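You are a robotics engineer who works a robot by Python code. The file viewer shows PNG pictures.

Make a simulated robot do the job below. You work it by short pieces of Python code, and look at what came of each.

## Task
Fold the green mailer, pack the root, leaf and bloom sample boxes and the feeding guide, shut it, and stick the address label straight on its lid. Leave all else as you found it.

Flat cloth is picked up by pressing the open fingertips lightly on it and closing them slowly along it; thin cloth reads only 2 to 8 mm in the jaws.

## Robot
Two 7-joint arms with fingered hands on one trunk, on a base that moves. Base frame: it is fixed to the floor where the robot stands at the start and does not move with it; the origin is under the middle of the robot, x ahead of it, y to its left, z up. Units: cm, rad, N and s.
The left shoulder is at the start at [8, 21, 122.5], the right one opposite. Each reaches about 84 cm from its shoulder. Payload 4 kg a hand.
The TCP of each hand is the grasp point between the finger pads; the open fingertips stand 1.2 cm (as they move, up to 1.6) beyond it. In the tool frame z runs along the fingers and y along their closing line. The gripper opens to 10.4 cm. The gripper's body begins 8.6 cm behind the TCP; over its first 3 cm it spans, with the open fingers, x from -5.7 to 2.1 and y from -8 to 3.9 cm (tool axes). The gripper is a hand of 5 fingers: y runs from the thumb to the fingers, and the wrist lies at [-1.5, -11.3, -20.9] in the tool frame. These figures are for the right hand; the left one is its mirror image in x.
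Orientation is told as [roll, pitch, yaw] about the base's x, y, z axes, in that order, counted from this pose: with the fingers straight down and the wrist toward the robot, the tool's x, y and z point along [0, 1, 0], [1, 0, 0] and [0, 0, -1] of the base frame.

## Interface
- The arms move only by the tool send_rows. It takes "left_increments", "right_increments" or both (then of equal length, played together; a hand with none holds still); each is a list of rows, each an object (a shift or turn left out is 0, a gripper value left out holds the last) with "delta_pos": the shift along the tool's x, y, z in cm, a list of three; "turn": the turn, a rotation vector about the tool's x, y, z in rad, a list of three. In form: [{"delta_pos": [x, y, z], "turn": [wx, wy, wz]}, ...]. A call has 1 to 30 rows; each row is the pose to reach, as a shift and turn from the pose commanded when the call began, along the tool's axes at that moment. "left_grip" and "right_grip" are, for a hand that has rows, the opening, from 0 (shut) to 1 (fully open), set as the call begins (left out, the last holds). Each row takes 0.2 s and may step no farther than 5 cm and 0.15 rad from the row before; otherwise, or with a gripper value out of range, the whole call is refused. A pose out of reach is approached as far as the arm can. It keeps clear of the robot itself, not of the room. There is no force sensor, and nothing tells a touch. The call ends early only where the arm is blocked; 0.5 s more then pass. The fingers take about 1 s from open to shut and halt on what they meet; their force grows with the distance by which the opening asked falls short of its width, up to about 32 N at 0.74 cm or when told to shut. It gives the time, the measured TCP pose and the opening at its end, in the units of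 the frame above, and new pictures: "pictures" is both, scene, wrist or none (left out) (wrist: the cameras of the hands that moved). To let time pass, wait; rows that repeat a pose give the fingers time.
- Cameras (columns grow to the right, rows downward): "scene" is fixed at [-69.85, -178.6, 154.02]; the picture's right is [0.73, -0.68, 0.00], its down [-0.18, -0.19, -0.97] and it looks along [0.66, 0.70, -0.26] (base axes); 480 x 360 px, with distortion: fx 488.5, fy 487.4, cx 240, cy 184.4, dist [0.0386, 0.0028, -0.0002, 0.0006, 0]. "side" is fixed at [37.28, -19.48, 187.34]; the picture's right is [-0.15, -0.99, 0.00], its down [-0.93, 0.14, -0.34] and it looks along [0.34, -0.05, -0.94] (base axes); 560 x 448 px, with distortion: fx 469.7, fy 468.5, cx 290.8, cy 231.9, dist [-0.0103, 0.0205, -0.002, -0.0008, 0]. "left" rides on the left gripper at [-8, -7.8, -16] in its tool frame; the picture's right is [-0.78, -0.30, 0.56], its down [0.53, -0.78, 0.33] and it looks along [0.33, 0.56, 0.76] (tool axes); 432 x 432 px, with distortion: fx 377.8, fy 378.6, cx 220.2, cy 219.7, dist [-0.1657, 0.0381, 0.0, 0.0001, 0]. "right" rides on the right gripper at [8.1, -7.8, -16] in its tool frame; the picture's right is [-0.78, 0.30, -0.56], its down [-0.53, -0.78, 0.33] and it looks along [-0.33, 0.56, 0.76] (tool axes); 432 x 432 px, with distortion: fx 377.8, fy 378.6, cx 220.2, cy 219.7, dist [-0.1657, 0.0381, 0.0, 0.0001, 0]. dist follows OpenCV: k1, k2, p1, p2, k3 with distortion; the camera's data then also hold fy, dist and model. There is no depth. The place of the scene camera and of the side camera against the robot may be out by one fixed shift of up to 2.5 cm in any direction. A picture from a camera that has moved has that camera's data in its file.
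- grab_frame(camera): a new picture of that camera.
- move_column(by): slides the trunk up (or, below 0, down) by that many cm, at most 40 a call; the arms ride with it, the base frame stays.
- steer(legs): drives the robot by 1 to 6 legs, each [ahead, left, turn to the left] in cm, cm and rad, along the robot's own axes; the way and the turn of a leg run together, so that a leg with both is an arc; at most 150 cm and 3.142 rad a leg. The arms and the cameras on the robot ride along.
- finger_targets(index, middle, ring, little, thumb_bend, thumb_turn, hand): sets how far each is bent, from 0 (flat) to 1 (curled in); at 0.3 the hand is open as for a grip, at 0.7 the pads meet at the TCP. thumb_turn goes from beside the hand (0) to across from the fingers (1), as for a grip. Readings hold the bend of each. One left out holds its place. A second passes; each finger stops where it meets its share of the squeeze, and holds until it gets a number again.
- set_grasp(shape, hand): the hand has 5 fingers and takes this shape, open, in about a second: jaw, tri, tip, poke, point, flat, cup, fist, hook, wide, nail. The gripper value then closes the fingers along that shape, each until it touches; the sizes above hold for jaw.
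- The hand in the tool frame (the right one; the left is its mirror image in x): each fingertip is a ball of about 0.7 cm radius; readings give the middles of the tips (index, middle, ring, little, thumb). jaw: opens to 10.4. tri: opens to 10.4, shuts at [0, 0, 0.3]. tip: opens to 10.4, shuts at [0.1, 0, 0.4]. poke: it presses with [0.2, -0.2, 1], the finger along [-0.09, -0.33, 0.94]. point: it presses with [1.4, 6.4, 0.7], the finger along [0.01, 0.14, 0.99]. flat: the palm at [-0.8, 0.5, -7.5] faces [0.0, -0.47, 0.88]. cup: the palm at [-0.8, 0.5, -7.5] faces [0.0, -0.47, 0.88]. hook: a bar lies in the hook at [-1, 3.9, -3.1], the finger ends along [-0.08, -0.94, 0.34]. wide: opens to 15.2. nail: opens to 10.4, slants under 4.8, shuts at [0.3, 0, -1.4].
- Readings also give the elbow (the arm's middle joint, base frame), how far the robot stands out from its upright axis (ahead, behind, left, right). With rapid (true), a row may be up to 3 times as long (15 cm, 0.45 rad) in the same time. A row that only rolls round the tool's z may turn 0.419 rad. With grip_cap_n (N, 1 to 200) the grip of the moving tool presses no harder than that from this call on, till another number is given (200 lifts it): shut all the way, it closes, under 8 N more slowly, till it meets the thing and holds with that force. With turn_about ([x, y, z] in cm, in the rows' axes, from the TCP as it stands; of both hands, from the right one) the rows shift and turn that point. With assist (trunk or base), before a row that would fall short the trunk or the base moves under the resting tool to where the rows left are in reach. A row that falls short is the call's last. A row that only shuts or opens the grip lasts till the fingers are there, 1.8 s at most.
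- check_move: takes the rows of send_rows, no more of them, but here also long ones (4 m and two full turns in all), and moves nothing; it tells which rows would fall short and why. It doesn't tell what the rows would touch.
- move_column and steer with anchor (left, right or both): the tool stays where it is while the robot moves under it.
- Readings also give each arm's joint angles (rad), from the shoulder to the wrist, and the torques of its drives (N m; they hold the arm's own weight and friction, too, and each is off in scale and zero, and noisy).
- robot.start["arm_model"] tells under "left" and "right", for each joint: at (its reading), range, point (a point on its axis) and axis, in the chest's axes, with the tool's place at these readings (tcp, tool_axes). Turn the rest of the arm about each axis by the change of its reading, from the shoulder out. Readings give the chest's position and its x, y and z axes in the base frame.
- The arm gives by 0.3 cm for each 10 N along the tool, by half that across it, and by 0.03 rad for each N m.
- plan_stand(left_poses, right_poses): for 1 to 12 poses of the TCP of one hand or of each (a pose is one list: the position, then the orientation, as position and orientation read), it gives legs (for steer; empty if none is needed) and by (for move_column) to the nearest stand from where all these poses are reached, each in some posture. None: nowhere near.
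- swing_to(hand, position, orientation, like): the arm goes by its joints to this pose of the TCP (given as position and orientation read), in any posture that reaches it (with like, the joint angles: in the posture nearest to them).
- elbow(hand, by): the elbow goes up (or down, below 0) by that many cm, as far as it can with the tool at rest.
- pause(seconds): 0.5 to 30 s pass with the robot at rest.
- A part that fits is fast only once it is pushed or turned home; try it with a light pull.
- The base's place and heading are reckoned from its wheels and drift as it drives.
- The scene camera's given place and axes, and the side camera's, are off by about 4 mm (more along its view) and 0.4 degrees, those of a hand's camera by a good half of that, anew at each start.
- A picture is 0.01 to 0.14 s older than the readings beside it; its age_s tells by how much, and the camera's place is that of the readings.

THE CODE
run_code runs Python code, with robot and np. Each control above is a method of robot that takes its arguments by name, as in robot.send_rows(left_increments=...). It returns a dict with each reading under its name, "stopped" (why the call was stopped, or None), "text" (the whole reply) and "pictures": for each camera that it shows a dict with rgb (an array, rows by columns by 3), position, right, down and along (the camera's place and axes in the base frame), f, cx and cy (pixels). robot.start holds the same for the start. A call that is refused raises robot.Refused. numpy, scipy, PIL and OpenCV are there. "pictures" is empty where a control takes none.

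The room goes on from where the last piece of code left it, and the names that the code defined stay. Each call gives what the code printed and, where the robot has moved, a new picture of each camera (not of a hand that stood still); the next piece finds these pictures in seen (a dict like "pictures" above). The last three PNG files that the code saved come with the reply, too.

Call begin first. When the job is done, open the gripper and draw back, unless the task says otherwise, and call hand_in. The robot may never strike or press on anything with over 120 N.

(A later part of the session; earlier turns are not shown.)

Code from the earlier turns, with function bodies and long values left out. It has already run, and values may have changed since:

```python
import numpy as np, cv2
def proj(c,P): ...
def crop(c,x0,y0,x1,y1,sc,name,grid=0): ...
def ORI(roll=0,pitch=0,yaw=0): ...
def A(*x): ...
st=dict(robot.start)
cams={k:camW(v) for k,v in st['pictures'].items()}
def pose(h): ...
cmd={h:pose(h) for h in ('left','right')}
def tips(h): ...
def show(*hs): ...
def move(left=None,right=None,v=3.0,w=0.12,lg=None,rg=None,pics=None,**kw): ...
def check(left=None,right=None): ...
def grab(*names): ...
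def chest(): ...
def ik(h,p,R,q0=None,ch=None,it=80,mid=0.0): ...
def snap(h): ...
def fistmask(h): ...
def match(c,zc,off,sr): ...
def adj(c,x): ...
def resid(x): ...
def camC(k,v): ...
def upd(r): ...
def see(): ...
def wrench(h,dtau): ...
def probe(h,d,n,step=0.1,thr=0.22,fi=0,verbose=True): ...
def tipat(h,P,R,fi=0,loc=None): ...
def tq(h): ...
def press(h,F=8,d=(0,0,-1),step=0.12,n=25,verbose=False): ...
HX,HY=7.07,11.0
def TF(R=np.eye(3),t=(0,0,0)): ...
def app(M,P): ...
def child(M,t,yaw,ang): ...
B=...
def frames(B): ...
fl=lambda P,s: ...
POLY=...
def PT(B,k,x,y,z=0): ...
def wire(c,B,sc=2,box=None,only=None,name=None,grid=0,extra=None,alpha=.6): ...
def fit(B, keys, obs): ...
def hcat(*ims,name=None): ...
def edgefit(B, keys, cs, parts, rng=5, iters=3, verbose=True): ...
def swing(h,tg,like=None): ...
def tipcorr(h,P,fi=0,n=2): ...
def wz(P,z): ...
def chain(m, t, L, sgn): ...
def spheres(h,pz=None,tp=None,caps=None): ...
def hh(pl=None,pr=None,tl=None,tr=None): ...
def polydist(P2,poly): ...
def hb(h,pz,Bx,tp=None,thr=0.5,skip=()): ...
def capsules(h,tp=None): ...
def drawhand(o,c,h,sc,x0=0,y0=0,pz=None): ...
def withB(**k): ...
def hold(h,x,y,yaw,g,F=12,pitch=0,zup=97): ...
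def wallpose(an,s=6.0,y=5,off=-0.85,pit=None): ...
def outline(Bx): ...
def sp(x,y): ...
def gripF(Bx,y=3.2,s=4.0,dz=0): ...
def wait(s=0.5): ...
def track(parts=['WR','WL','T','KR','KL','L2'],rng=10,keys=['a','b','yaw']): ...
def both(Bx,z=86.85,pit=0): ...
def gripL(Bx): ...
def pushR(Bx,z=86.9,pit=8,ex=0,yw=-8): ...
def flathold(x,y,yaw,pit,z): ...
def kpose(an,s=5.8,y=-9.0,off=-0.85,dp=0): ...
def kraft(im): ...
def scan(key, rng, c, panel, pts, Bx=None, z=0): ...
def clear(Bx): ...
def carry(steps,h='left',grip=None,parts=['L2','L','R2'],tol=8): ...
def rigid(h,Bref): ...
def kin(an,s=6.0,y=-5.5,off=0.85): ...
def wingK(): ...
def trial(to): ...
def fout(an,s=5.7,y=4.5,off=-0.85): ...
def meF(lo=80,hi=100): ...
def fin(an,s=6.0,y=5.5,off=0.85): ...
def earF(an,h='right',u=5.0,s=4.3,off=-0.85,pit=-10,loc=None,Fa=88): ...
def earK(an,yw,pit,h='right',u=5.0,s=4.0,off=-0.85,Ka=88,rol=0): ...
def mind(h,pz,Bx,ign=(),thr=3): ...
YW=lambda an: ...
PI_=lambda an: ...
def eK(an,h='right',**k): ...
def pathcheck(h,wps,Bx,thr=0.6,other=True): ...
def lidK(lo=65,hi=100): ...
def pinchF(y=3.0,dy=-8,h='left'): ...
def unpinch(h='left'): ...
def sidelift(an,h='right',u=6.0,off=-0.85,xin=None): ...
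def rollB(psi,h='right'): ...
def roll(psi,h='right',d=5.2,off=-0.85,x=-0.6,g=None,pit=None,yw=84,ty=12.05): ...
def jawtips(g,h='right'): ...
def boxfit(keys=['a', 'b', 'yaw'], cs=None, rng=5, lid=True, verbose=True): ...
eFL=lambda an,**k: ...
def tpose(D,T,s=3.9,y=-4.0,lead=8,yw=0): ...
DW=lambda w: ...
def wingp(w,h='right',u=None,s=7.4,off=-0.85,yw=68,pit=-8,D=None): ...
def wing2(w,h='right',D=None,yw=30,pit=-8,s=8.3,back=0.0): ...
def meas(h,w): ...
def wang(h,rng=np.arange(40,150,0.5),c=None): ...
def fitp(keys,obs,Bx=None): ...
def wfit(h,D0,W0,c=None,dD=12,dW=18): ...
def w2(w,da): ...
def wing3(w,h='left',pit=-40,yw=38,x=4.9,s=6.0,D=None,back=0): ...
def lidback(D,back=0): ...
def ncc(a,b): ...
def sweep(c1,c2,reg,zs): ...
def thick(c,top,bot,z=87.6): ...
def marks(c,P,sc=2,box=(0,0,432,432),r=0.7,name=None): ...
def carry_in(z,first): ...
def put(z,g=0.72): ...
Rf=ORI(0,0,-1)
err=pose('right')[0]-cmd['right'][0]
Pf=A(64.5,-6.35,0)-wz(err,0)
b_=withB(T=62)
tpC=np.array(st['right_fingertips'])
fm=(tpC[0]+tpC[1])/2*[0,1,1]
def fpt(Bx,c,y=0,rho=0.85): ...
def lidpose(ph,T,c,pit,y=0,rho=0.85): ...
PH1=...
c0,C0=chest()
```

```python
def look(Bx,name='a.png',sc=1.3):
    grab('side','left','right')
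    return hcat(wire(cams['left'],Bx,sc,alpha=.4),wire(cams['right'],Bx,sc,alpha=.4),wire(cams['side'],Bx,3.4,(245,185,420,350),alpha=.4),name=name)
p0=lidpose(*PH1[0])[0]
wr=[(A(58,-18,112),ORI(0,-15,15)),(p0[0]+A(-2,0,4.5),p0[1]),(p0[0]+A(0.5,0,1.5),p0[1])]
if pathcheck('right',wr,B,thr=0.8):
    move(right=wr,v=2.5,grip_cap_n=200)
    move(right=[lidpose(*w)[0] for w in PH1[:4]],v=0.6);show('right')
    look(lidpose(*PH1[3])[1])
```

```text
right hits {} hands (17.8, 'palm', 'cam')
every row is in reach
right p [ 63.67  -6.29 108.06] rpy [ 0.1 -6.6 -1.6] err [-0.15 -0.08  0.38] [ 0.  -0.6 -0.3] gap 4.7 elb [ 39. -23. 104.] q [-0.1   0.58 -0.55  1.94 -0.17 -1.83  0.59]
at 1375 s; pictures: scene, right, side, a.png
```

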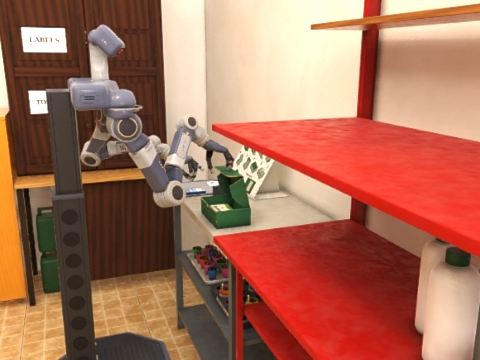

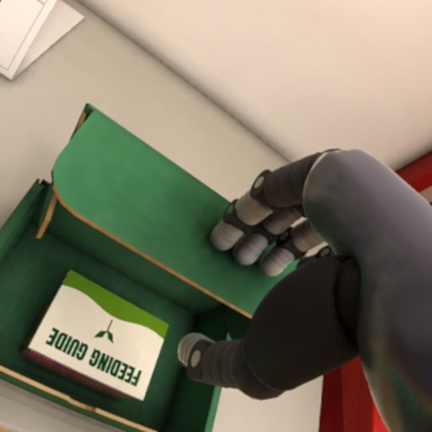

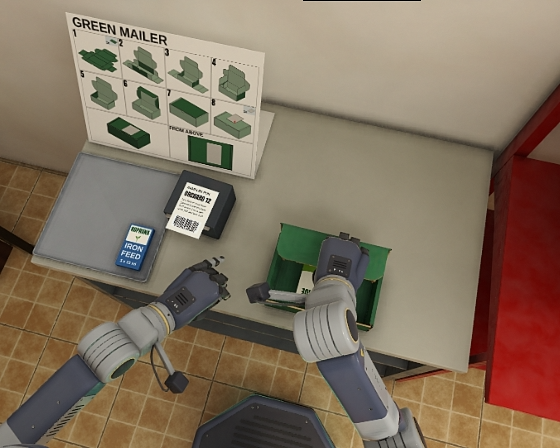

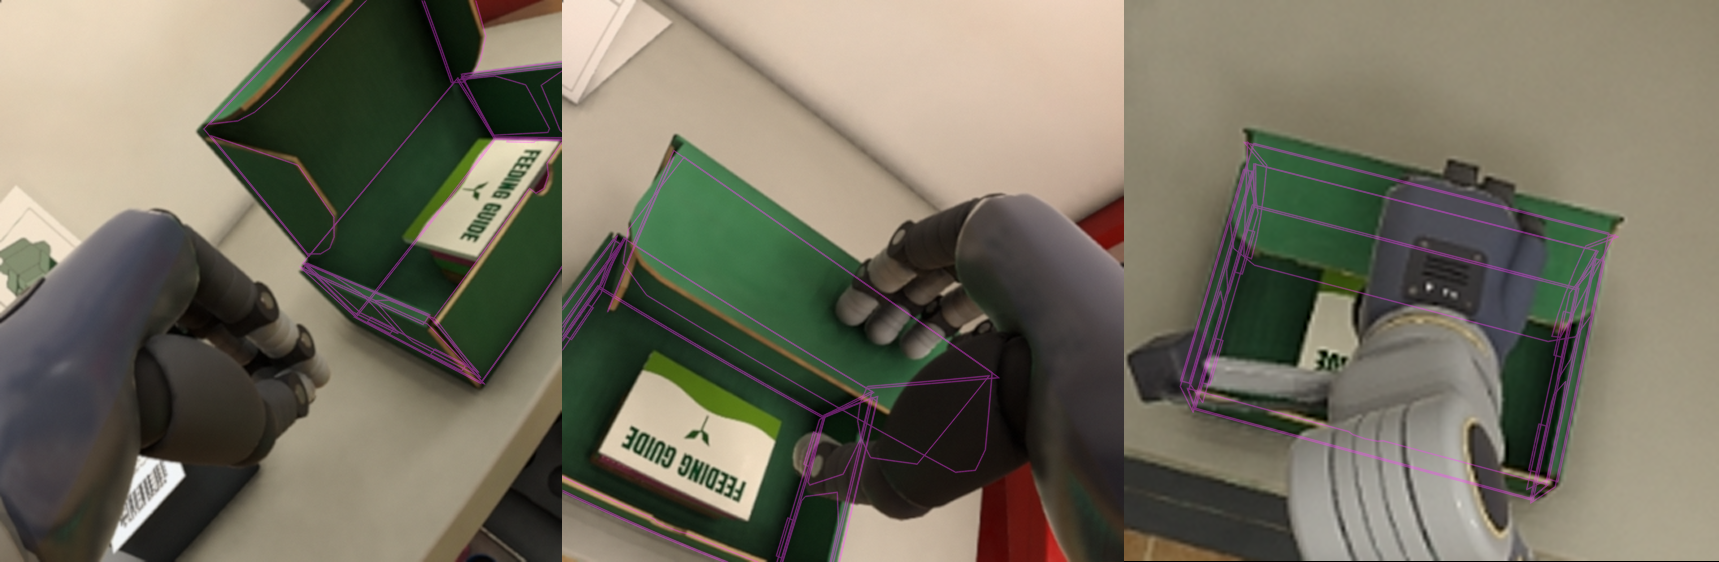

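```python
bias=A(0.1,0.05,-0.25)
def L_(w): pz,Bx=lidpose(*w);return (pz[0]+bias,pz[1])
move(right=[L_(w) for w in ((110,76,2.2,-6),PH1[4],PH1[5])],v=0.5);show('right')
look(lidpose(*PH1[5])[1]);
```

```text
right p [ 61.48  -6.23 105.78] rpy [ 0.3 -5.5 -1.7] err [-0.12 -0.12  0.24] [ 0.3 -0.5 -0.3] gap 4.8 elb [ 36. -23. 103.] q [-0.1   0.48 -0.58  1.99 -0.21 -1.81  0.61]
at 1377 s; pictures: scene, right, side, a.png
```

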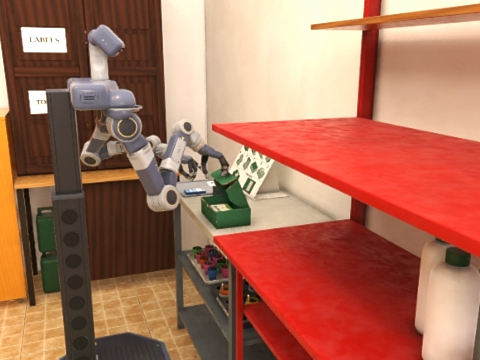

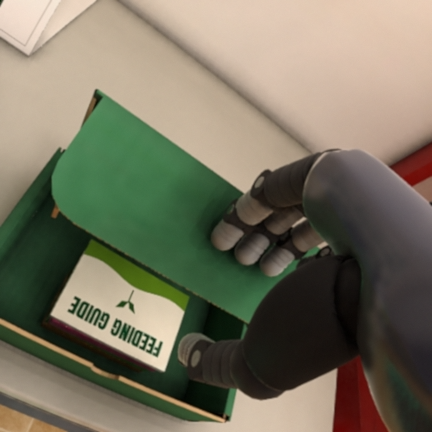

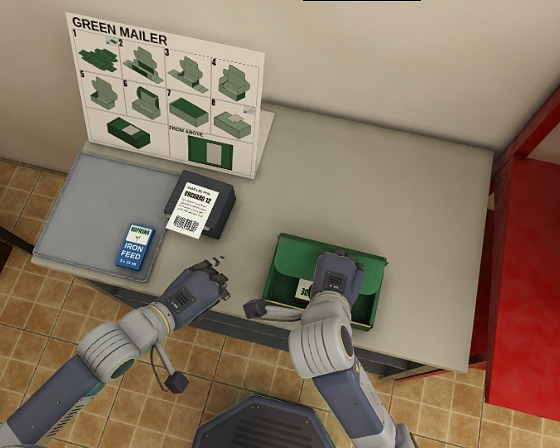

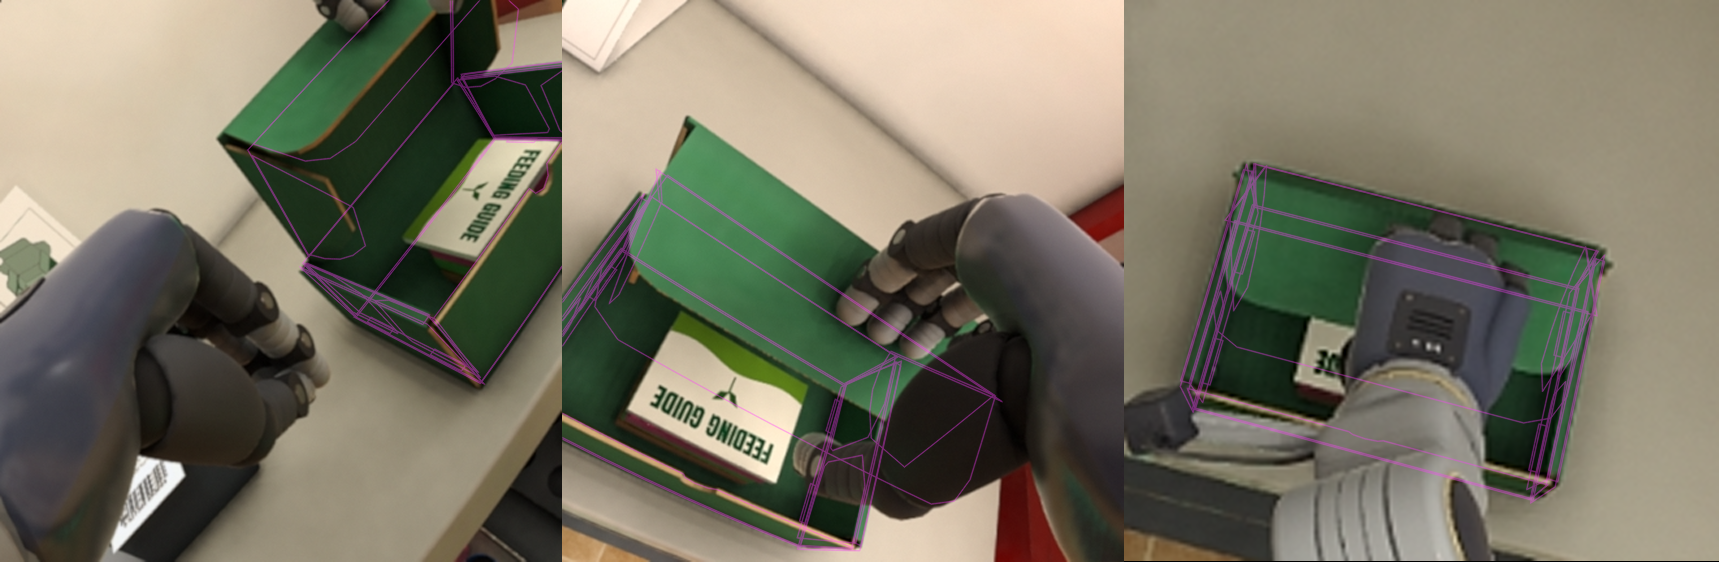

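```python
def lfit(ph,T,cs=('left','right'),rng=8):
    b=withB(D=ph-B['K'],T=T);edgefit(b,['D','T'],[cams[c] for c in cs],['T'],rng,4,verbose=False)
    L=app(np.linalg.inv(frames(b)['T']),tips('right')[[0,1,4]]);print('phi %.1f T %.1f'%(b['D']+b['K'],b['T']),'tips in T frame',L.round(2).tolist());return b
b_=lfit(114,78)
hcat(wire(cams['left'],b_,1.8,alpha=.4),wire(cams['right'],b_,1.8,alpha=.4),name='a.png');
```

```text
phi 112.4 T 88.4 tips in T frame [[3.25, 0.51, -0.6], [3.19, -1.2, -0.54], [9.35, -0.05, -2.45]]
at 1377 s; pictures: a.png
```

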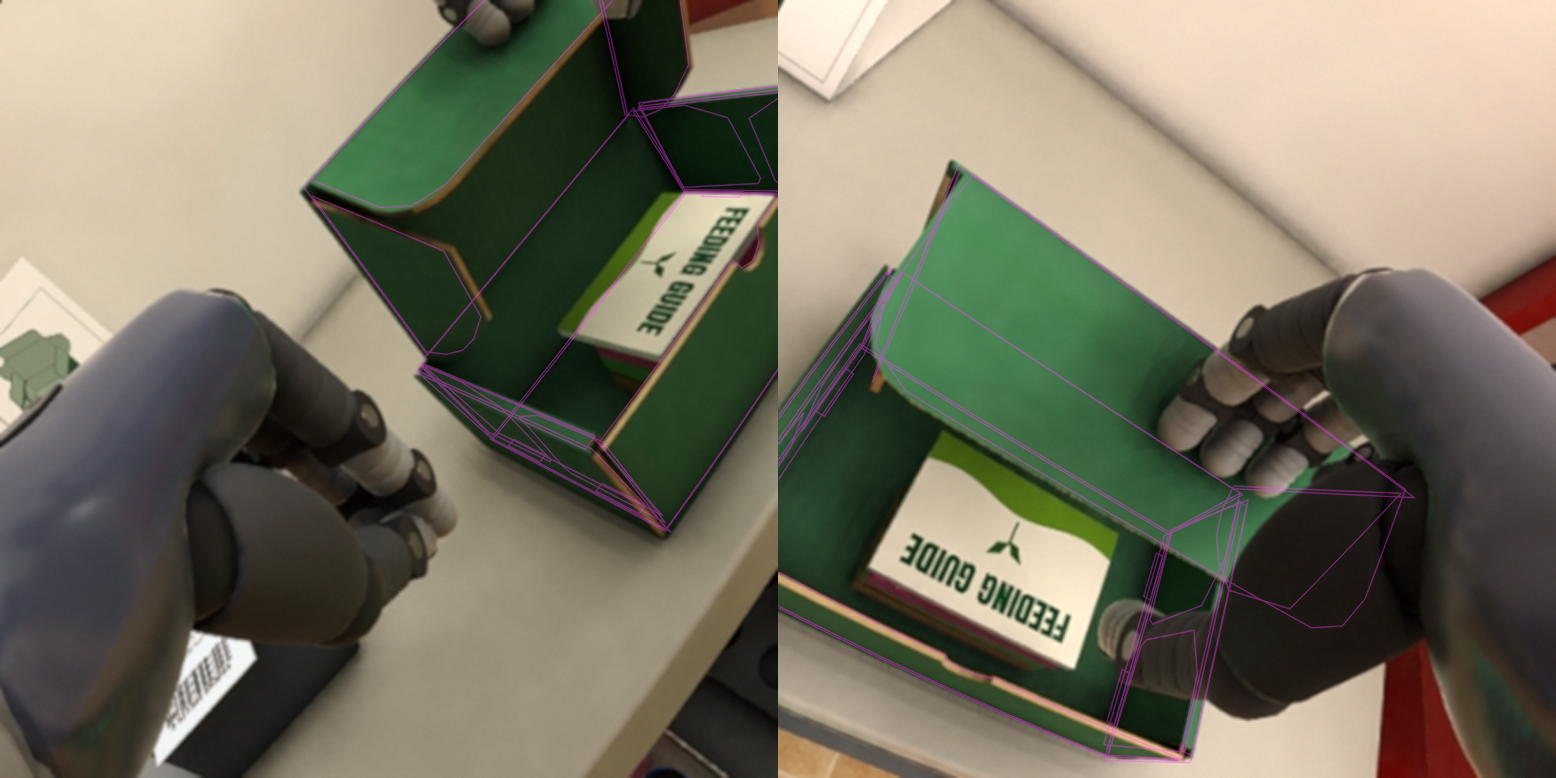

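```python
def L2(ph,T,c,pit,rho=0.65):
    pz,Bx=lidpose(ph,T,c,pit,rho=rho);return (pz[0]+bias,pz[1])
ws=[(116,83,3.2,-6),(122,79,3.2,-8),(129,77,3.2,-11),(136,77,3.2,-15),(144,77,3.2,-20),(152,77,3.2,-26)]
for w in ws: print(w,hb('right',lidpose(*w)[0],lidpose(*w)[1],thr=0.6))
move(right=[L2(*w) for w in ws[:4]],v=0.4);grab('left','right','side')
b_=lfit(136,77);look(b_);
```

```text
(116, 83, 3.2, -6) {'T:f02': -0.0, 'T:f11': 0.6, 'T:f12': -0.1, 'T:f22': 0.4}
(122, 79, 3.2, -8) {'T:f02': -0.0, 'T:f11': 0.6, 'T:f12': -0.1, 'T:f22': 0.4}
(129, 77, 3.2, -11) {'T:f02': -0.0, 'T:f11': 0.5, 'T:f12': -0.1, 'T:f22': 0.4}
(136, 77, 3.2, -15) {'T:f02': -0.0, 'T:f11': 0.4, 'T:f12': -0.1, 'T:f22': 0.4}
(144, 77, 3.2, -20) {'T:f01': 0.6, 'T:f02': -0.0, 'T:f11': 0.3, 'T:f12': -0.1, 'T:f22': 0.4}
(152, 77, 3.2, -26) {'T:f01': 0.5, 'T:f02': -0.0, 'T:f11': 0.2, 'T:f12': -0.1, 'T:f22': 0.3}
phi 135.3 T 81.8 tips in T frame [[3.35, 0.6, -0.99], [3.3, -1.11, -0.93], [9.2, 0.02, -3.53]]
at 1381 s; pictures: scene, right, side, a.png
```

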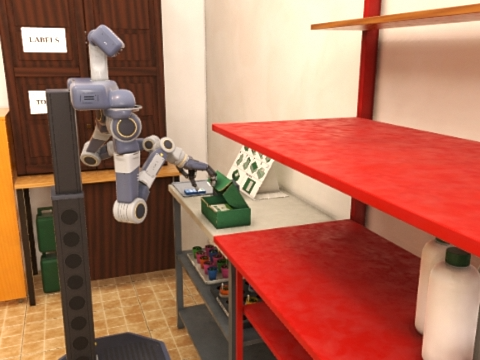

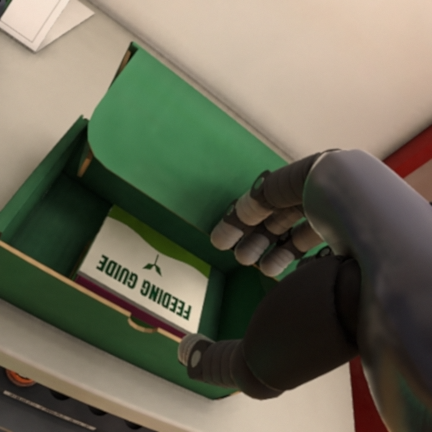

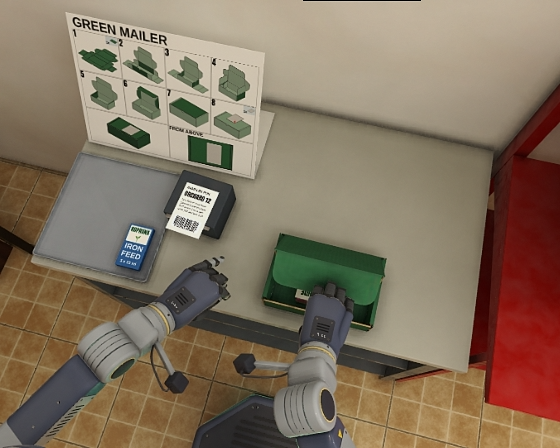

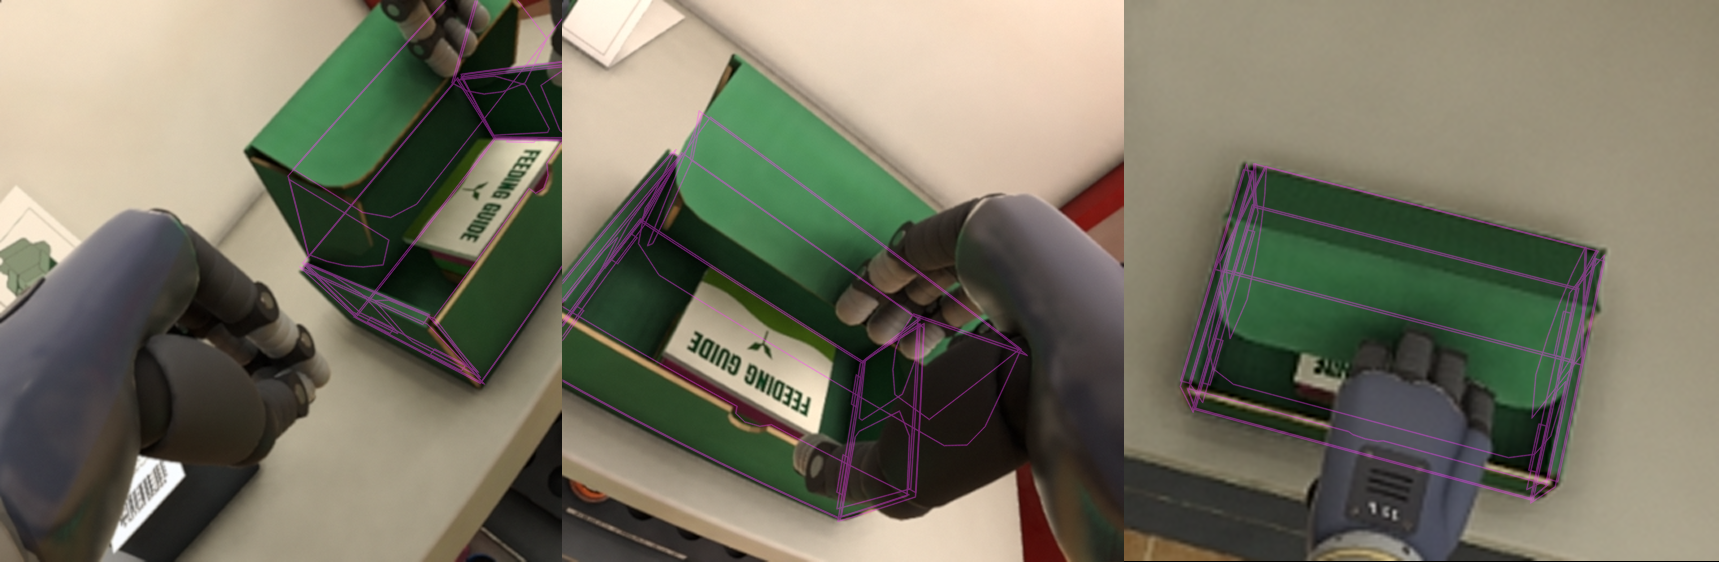

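```python
b_=lfit(122,86)
hcat(wire(cams['left'],b_,3.2,(170,0,432,270),alpha=.35),wire(cams['right'],b_,3.2,(0,30,270,300),alpha=.35),name='a.png');
crop(cams['scene'],190,160,270,240,9,'b.png');
```

```text
phi 123.1 T 97.7 tips in T frame [[6.23, 0.6, -1.29], [6.17, -1.11, -1.22], [11.9, 0.02, -4.2]]
at 1381 s; pictures: a.png, b.png
```

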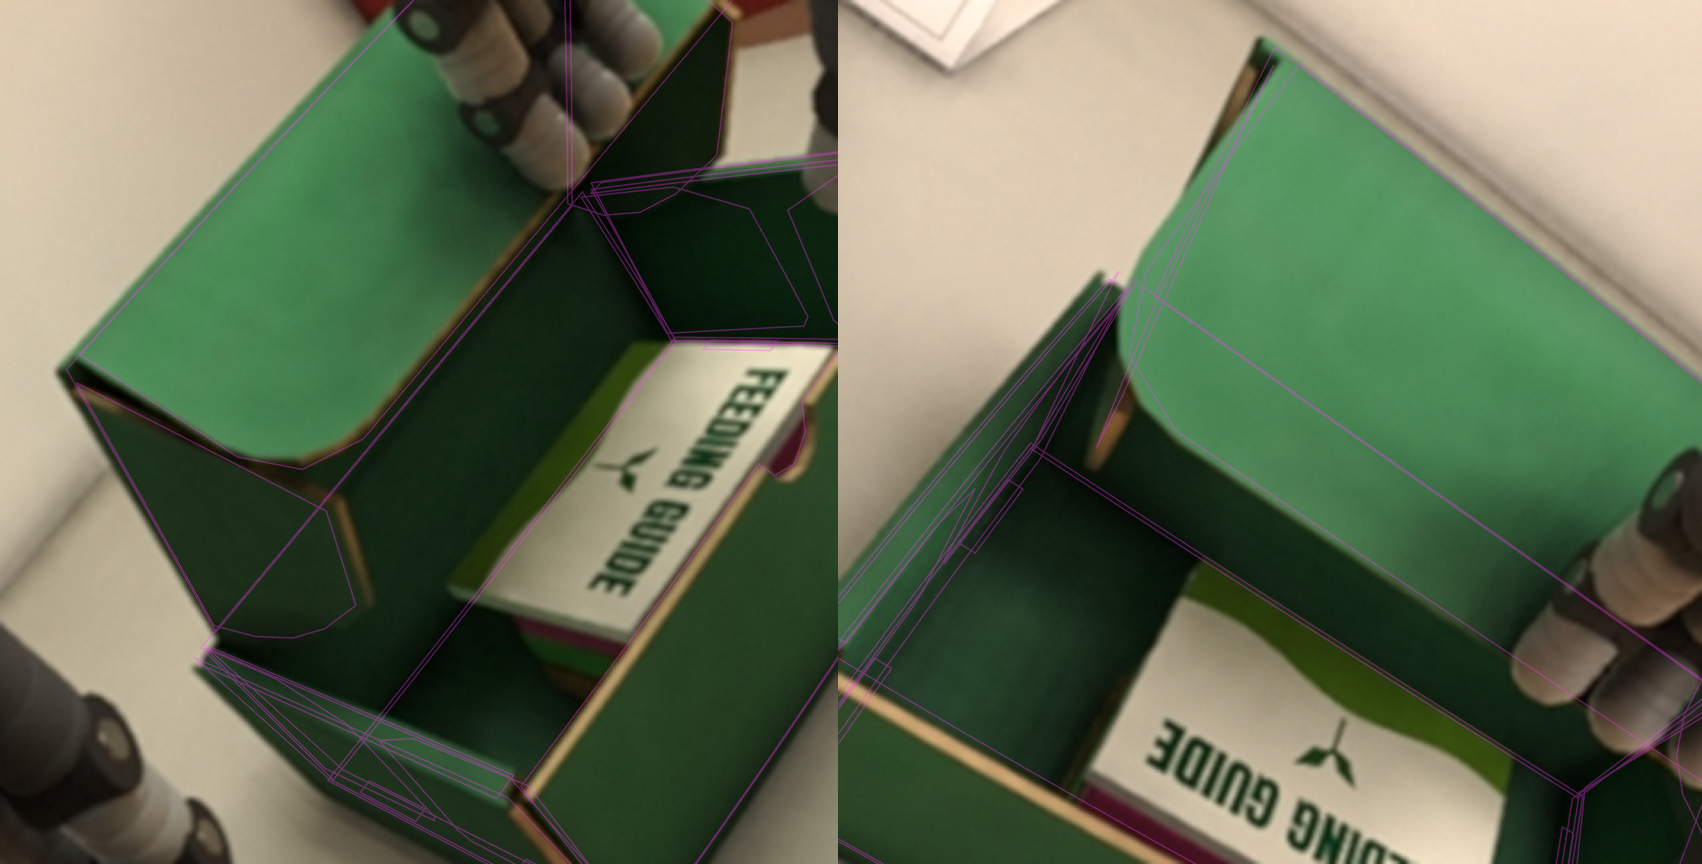

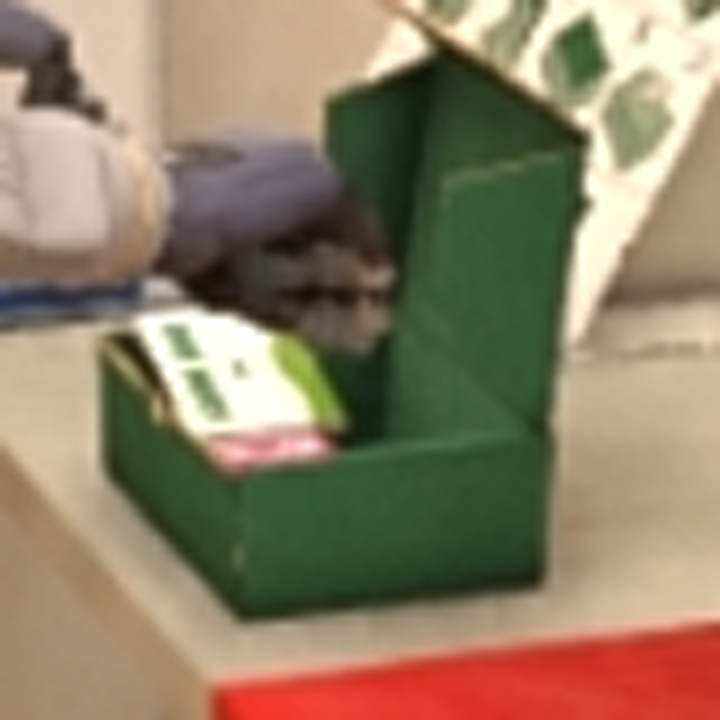

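```python
p,Rc=cmd['right']
move(right=[(p+A(1.8,0,2.5),Rc),(p+A(3,0,6),Rc),(A(62,-6.3,114),ORI(0,-25,-1))],v=0.6)
upd(robot.set_grasp(shape='flat',hand='right'));wait(0.5)
tpF=np.array(st['right_fingertips']);print(tpF.round(2),st['right_bend'])
grab('left','right','side','scene')
for n,a,b,r in capsules('right'):
    if n[0] in 'ft' or n=='palm': print(n,a.round(1),b.round(1),r)
b_=lfit(97,66,('left','side'),12);look(b_);crop(cams['scene'],150,130,290,240,7,'b.png');
```

```text
[[ 1.23  9.62 -2.44]
 [-1.12 10.56 -1.95]
 [-3.38  9.81 -2.42]
 [-5.43  7.26 -3.14]
 [ 4.03  5.69 -4.72]] [0.0, 0.0, 0.0, 0.05, 0.7, 0.01]
flange [ -1.5  -6.3 -14.2] [ -1.5  -9.  -18. ] 3.4
palm [  0.3  -3.3 -11.5] [ 0.3  1.6 -8. ] 1.9
palm [ -1.6  -3.3 -11.5] [-1.6  1.6 -8. ] 1.9
palm [ -3.7  -3.3 -11.5] [-3.7  1.6 -8. ] 1.9
f00 [ 0.6  2.2 -7. ] [ 0.9  6.6 -6. ] 0.9
f01 [ 0.9  6.6 -6. ] [ 1.1  8.6 -4.3] 0.8
f02 [ 1.1  8.6 -4.3] [ 1.2  9.6 -2.4] 0.7
f10 [-1.3  2.6 -6.7] [-1.2  6.6 -4.7] 0.9
f11 [-1.2  6.6 -4.7] [-1.2  8.9 -3.2] 0.8
f12 [-1.2  8.9 -3.2] [-1.1 10.6 -2. ] 0.7
f20 [-3.   2.1 -7. ] [-3.2  6.4 -5.8] 0.9
f21 [-3.2  6.4 -5.8] [-3.3  8.6 -4.1] 0.8
f22 [-3.3  8.6 -4.1] [-3.4  9.8 -2.4] 0.7
f30 [-4.5  1.2 -7.5] [-5.   4.8 -6.3] 0.9
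f31 [-5.   4.8 -6.3] [-5.2  6.5 -4.7] 0.8
f32 [-5.2  6.5 -4.7] [-5.4  7.3 -3.1] 0.7
t0 [ 0.3 -1.  -8.6] [ 1.9  0.6 -4.8] 1.4
t1 [ 1.9  0.6 -4.8] [ 3.3  3.5 -4. ] 1.0
t2 [ 3.3  3.5 -4. ] [ 4.   5.7 -4.7] 0.75
phi 100.7 T 73.0 tips in T frame [[2.6, 1.08, -13.32], [1.54, -1.27, -13.38], [7.16, 3.87, -13.23]]
at 1388 s; pictures: scene, right, side, a.png, b.png
```

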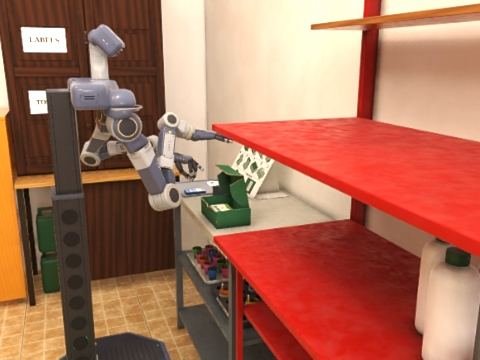

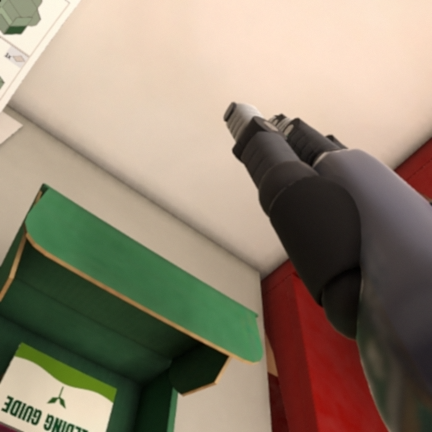

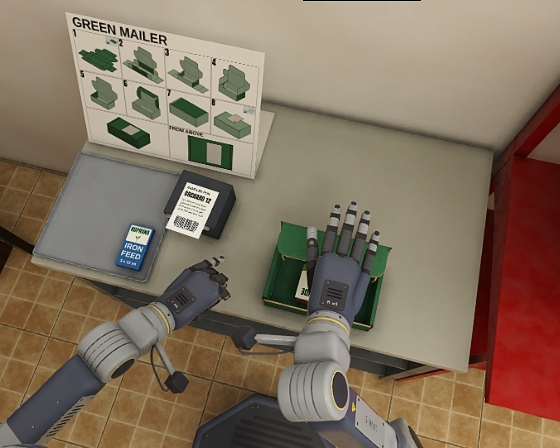

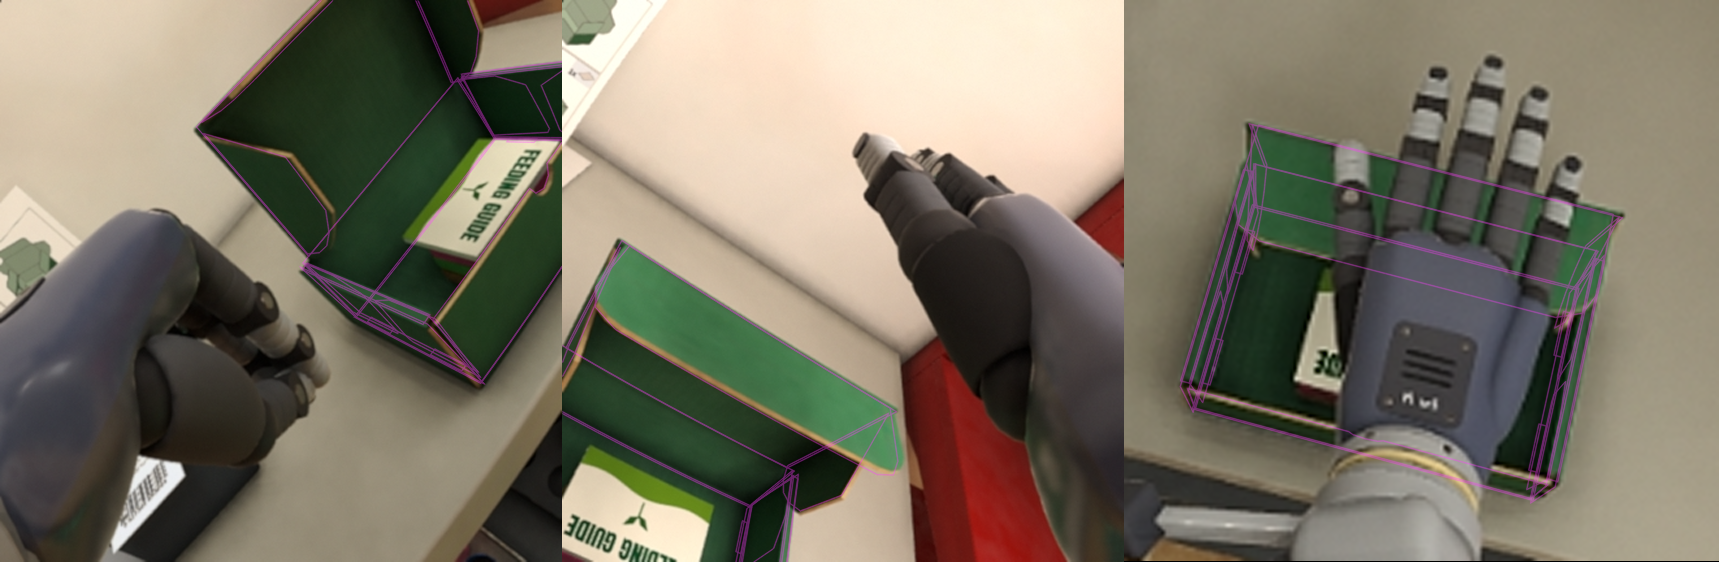

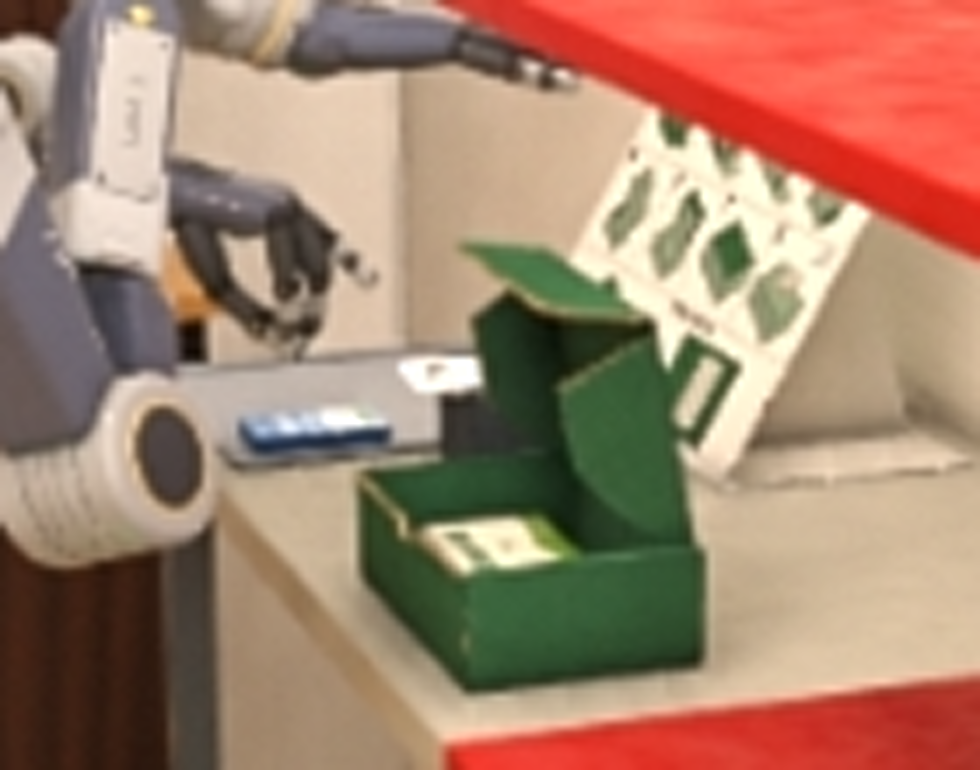

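```python
B['T']=73;B['D']=100.7-B['K']
def flatpose(ph,up=0.0,pit=-27,u=7.3):
    Bx=withB(D=ph-B['K']);R=ORI(0,pit,B['yaw']);Q=A(-1.0,u,-3.9+(u-7.3)*0.6)
    return (PT(Bx,'T',0,0,0)+A(0,0,0.95+up)-R@Q+bias,R)
wr=[flatpose(100.7,3.5),flatpose(100.7,1.0)]+[flatpose(p) for p in (104,110,118,126,135)]
print(check(right=wr+[flatpose(152)]).split('\n')[0])
move(right=wr[:2],v=1.5);move(right=wr[2:],v=0.6);show('right');grab('left','right','side','scene')
b_=lfit(135,73,('left','right'),10);look(b_);crop(cams['scene'],150,130,290,240,7,'b.png');
```

```text
every row is in reach
right p [58.4  -5.09 97.67] rpy [  0.1 -27.7  -1.7] err [-0.35 -0.05  0.51] [ 0.1 -0.7 -0.4] gap 9.62 elb [ 17. -25. 101.] q [-0.02 -0.17 -0.74  1.97 -0.93 -1.01  0.88]
phi 133.4 T 90.3 tips in T frame [[-2.1, 2.17, 0.9], [-2.85, -0.19, 1.62], [1.13, 4.98, -2.32]]
at 1394 s; pictures: scene, right, side, a.png, b.png
```

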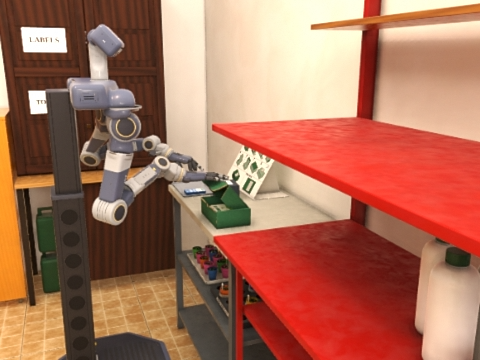

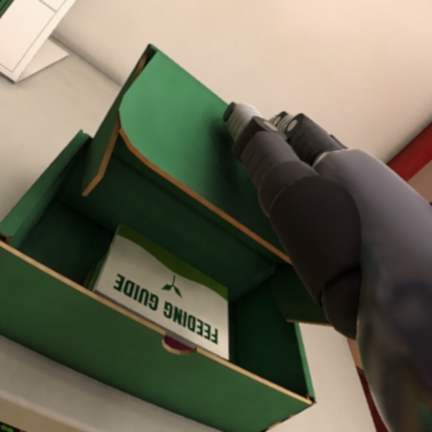

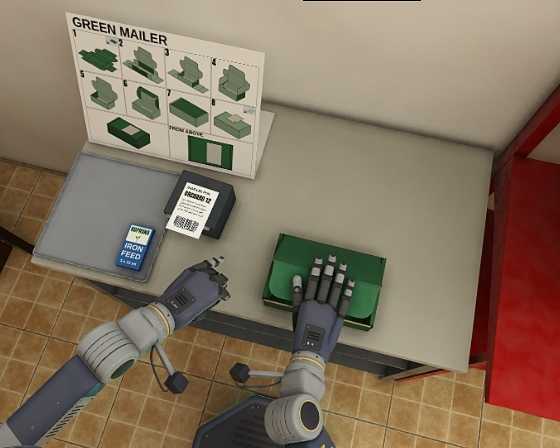

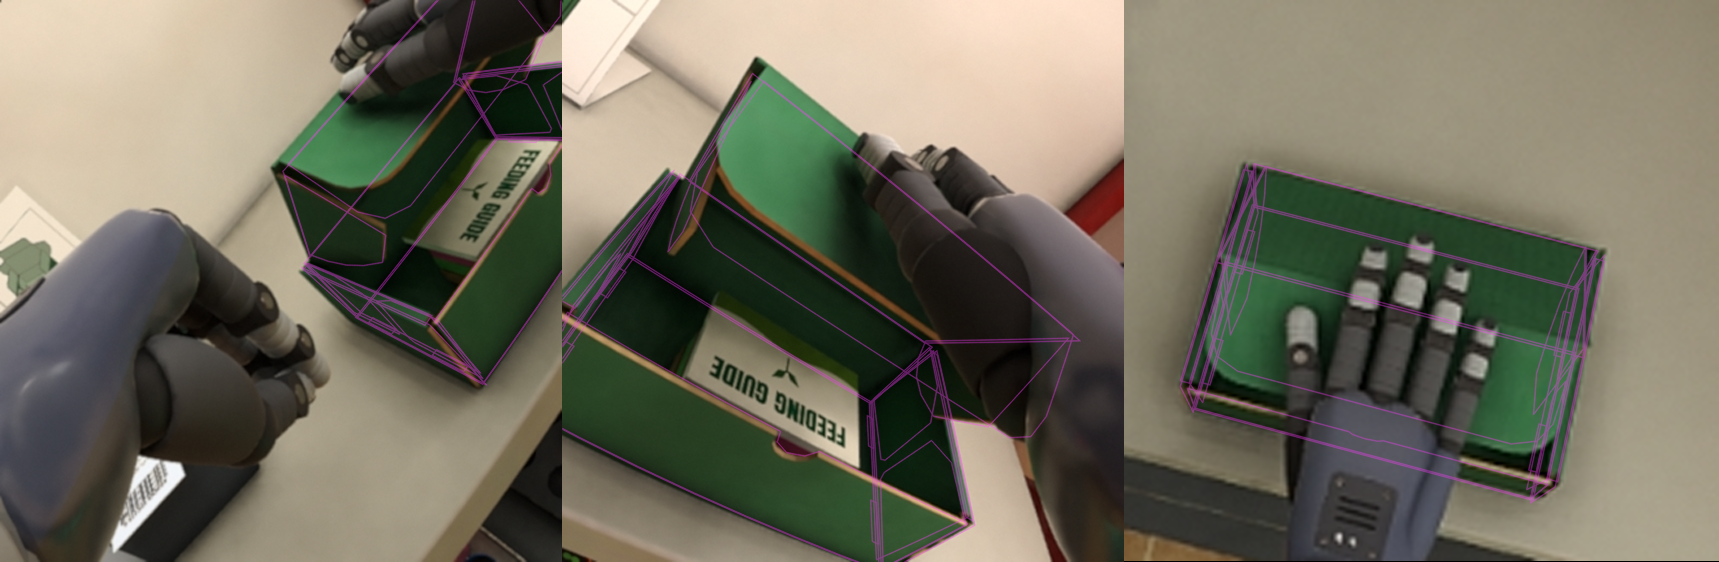

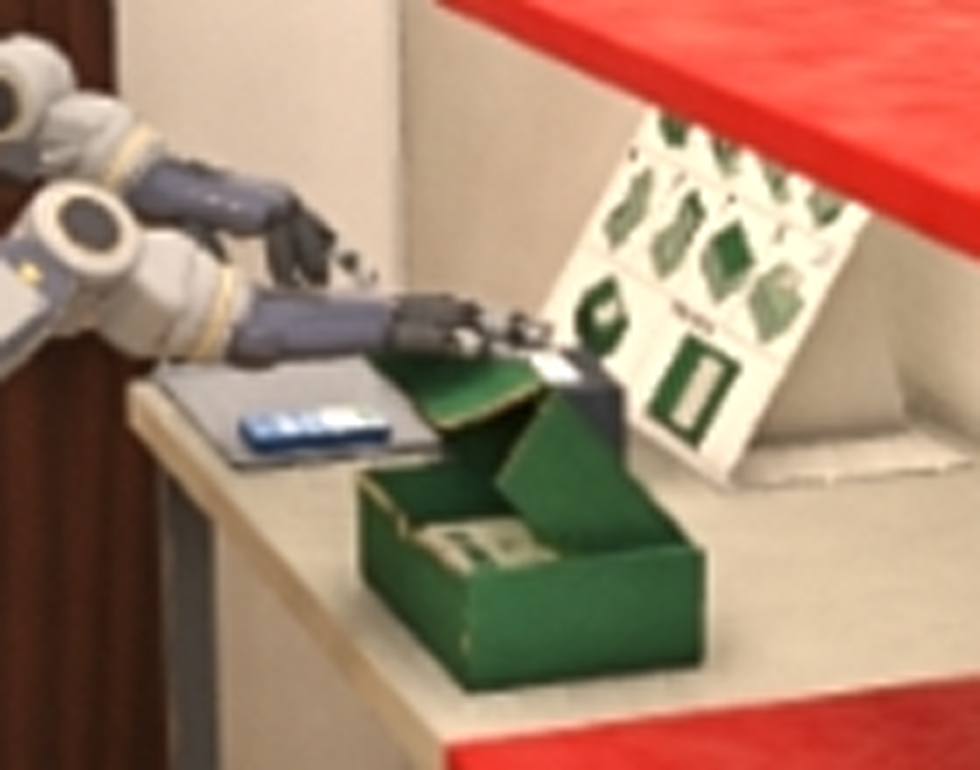

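```python
def gfit(ph0,T0,cs=('left','right'),dp=8,dT=16,Bx=None):
    Bx=Bx or B
    K=[(cams[c],cv2.GaussianBlur(kraft(cams[c]['rgb']),(0,0),1.0)) for c in cs]
    pts=np.array([(1.0,9.65),(4.6,9.65),(5.9,9.1),(6.5,7.8),(6.5,2),(6.5,-4),(6.5,-7.8)]);P=np.concatenate([np.linspace(pts[i],pts[i+1],14) for i in range(len(pts)-1)]);P=np.c_[P,np.full(len(P),0.0)]
    W=np.array([(6.05,-6.4),(6.05,-11.0),(0.2,-13.05)]);W=np.concatenate([np.linspace(W[i],W[i+1],14) for i in range(2)]);W=np.c_[W,np.full(len(W),0.0)]
    best=(0,)
    for ph in np.arange(ph0-dp,ph0+dp,.5):
        for T_ in np.arange(T0-dT,T0+dT,1):
            M=frames(dict(Bx,D=ph-Bx['K'],T=T_));Q=np.r_[app(M['T'],P),app(M['WL'],W)];s=0
            for c,k in K:
                uv=proj(c,Q).astype(np.float32);s+=cv2.remap(k,uv[None,:,0],uv[None,:,1],cv2.INTER_LINEAR).mean()
            if s>best[0]:best=(round(float(s),2),float(ph),float(T_))
    print('gfit',best);return dict(Bx,D=best[1]-Bx['K'],T=best[2])
B['WL']=103
gfit(132,75)
move(right=[flatpose(p,-0.3) for p in (140,146,152)],v=0.5);show('right');grab('left','right','side','scene')
b_=gfit(150,73);look(b_);crop(cams['scene'],150,130,290,240,7,'b.png');
```

```text
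gfit (0.77, 130.0, 76.0)
right p [56.08 -5.08 93.82] rpy [ -0.1 -27.6  -1.4] err [-0.24 -0.1   0.24] [-0.1 -0.6 -0.2] gap 0.0 elb [ 13. -25. 102.] q [-0.01 -0.31 -0.73  1.91 -1.08 -0.88  1.  ]
gfit (0.42, 149.0, 83.0)
at 1396 s; pictures: scene, right, side, a.png, b.png
```

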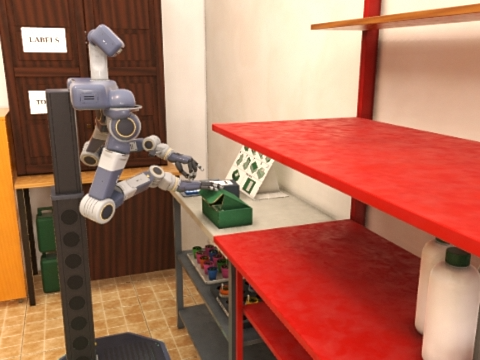

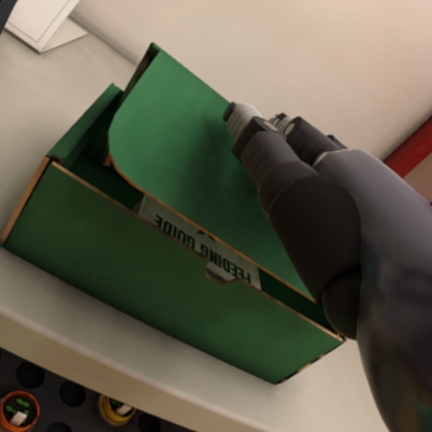

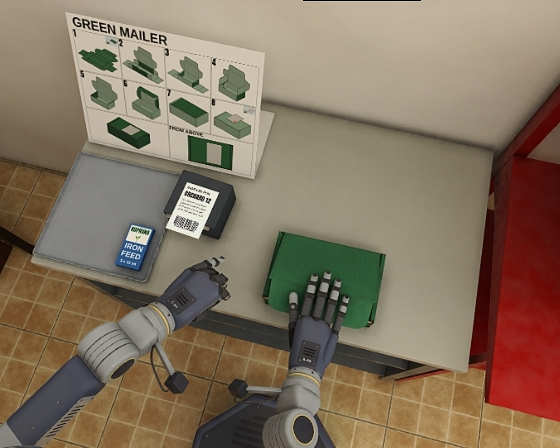

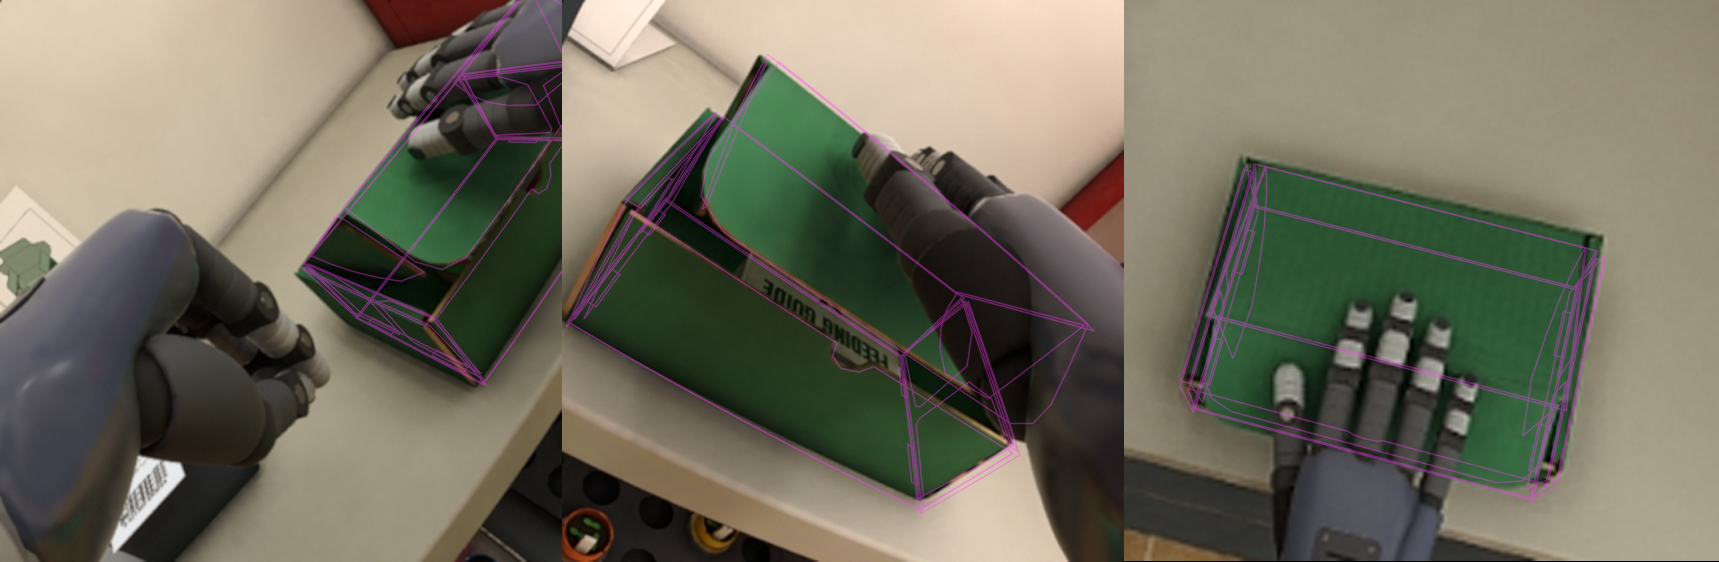

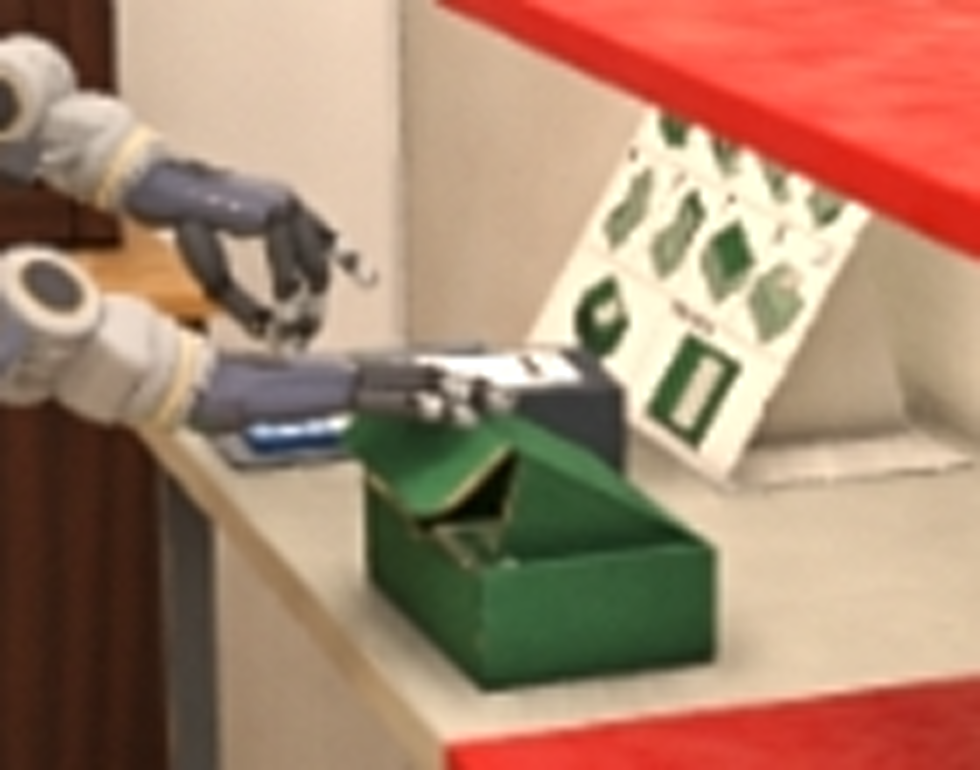

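```python
B['a']=66.1
move(right=[flatpose(p) for p in (146,138,130,122)]+[flatpose(120,3),(A(56,-8,108),ORI(0,-22,0))],v=0.7)
move(right=(A(57,-19,106),ORI(0,-15,20)),v=2.5)
upd(robot.set_grasp(shape='jaw',hand='right'));upd(robot.set_grasp(shape='jaw',hand='left'))
move(right=cmd['right'],left=cmd['left'],rg=0.46,lg=0.7);wait(0.8);grab('left','right','side','scene')
b_=withB(D=128-B['K'],T=74);edgefit(b_,['a','b','yaw'],[cams['left'],cams['right'],cams['side']],['F','L','R'],8,4)
b_=gfit(128,74,Bx=b_);print(np.array(st['right_fingertips']).round(2),np.array(st['left_fingertips']).round(2))
hcat(wire(cams['left'],b_,1.8,alpha=.4),wire(cams['right'],b_,1.8,alpha=.4),name='a.png');wire(cams['side'],b_,5,(250,200,410,340),alpha=.35,name='b.png');
```

```text
{'a': 66.44, 'b': -6.05, 'yaw': 0.35} n 240 med 0.56
gfit (0.67, 124.5, 72.0)
[[ 0.57  3.03  0.47]
 [-1.06  3.11  0.41]
 [-2.71  3.2  -0.07]
 [-4.28  3.2  -1.2 ]
 [ 0.06 -3.22  0.25]] [[-0.63  4.25  0.43]
 [ 1.19  4.34  0.35]
 [ 2.74  4.37 -0.01]
 [ 4.34  4.63 -1.41]
 [ 0.01 -4.32  0.36]]
at 1409 s; pictures: scene, right, left, side, a.png, b.png
```

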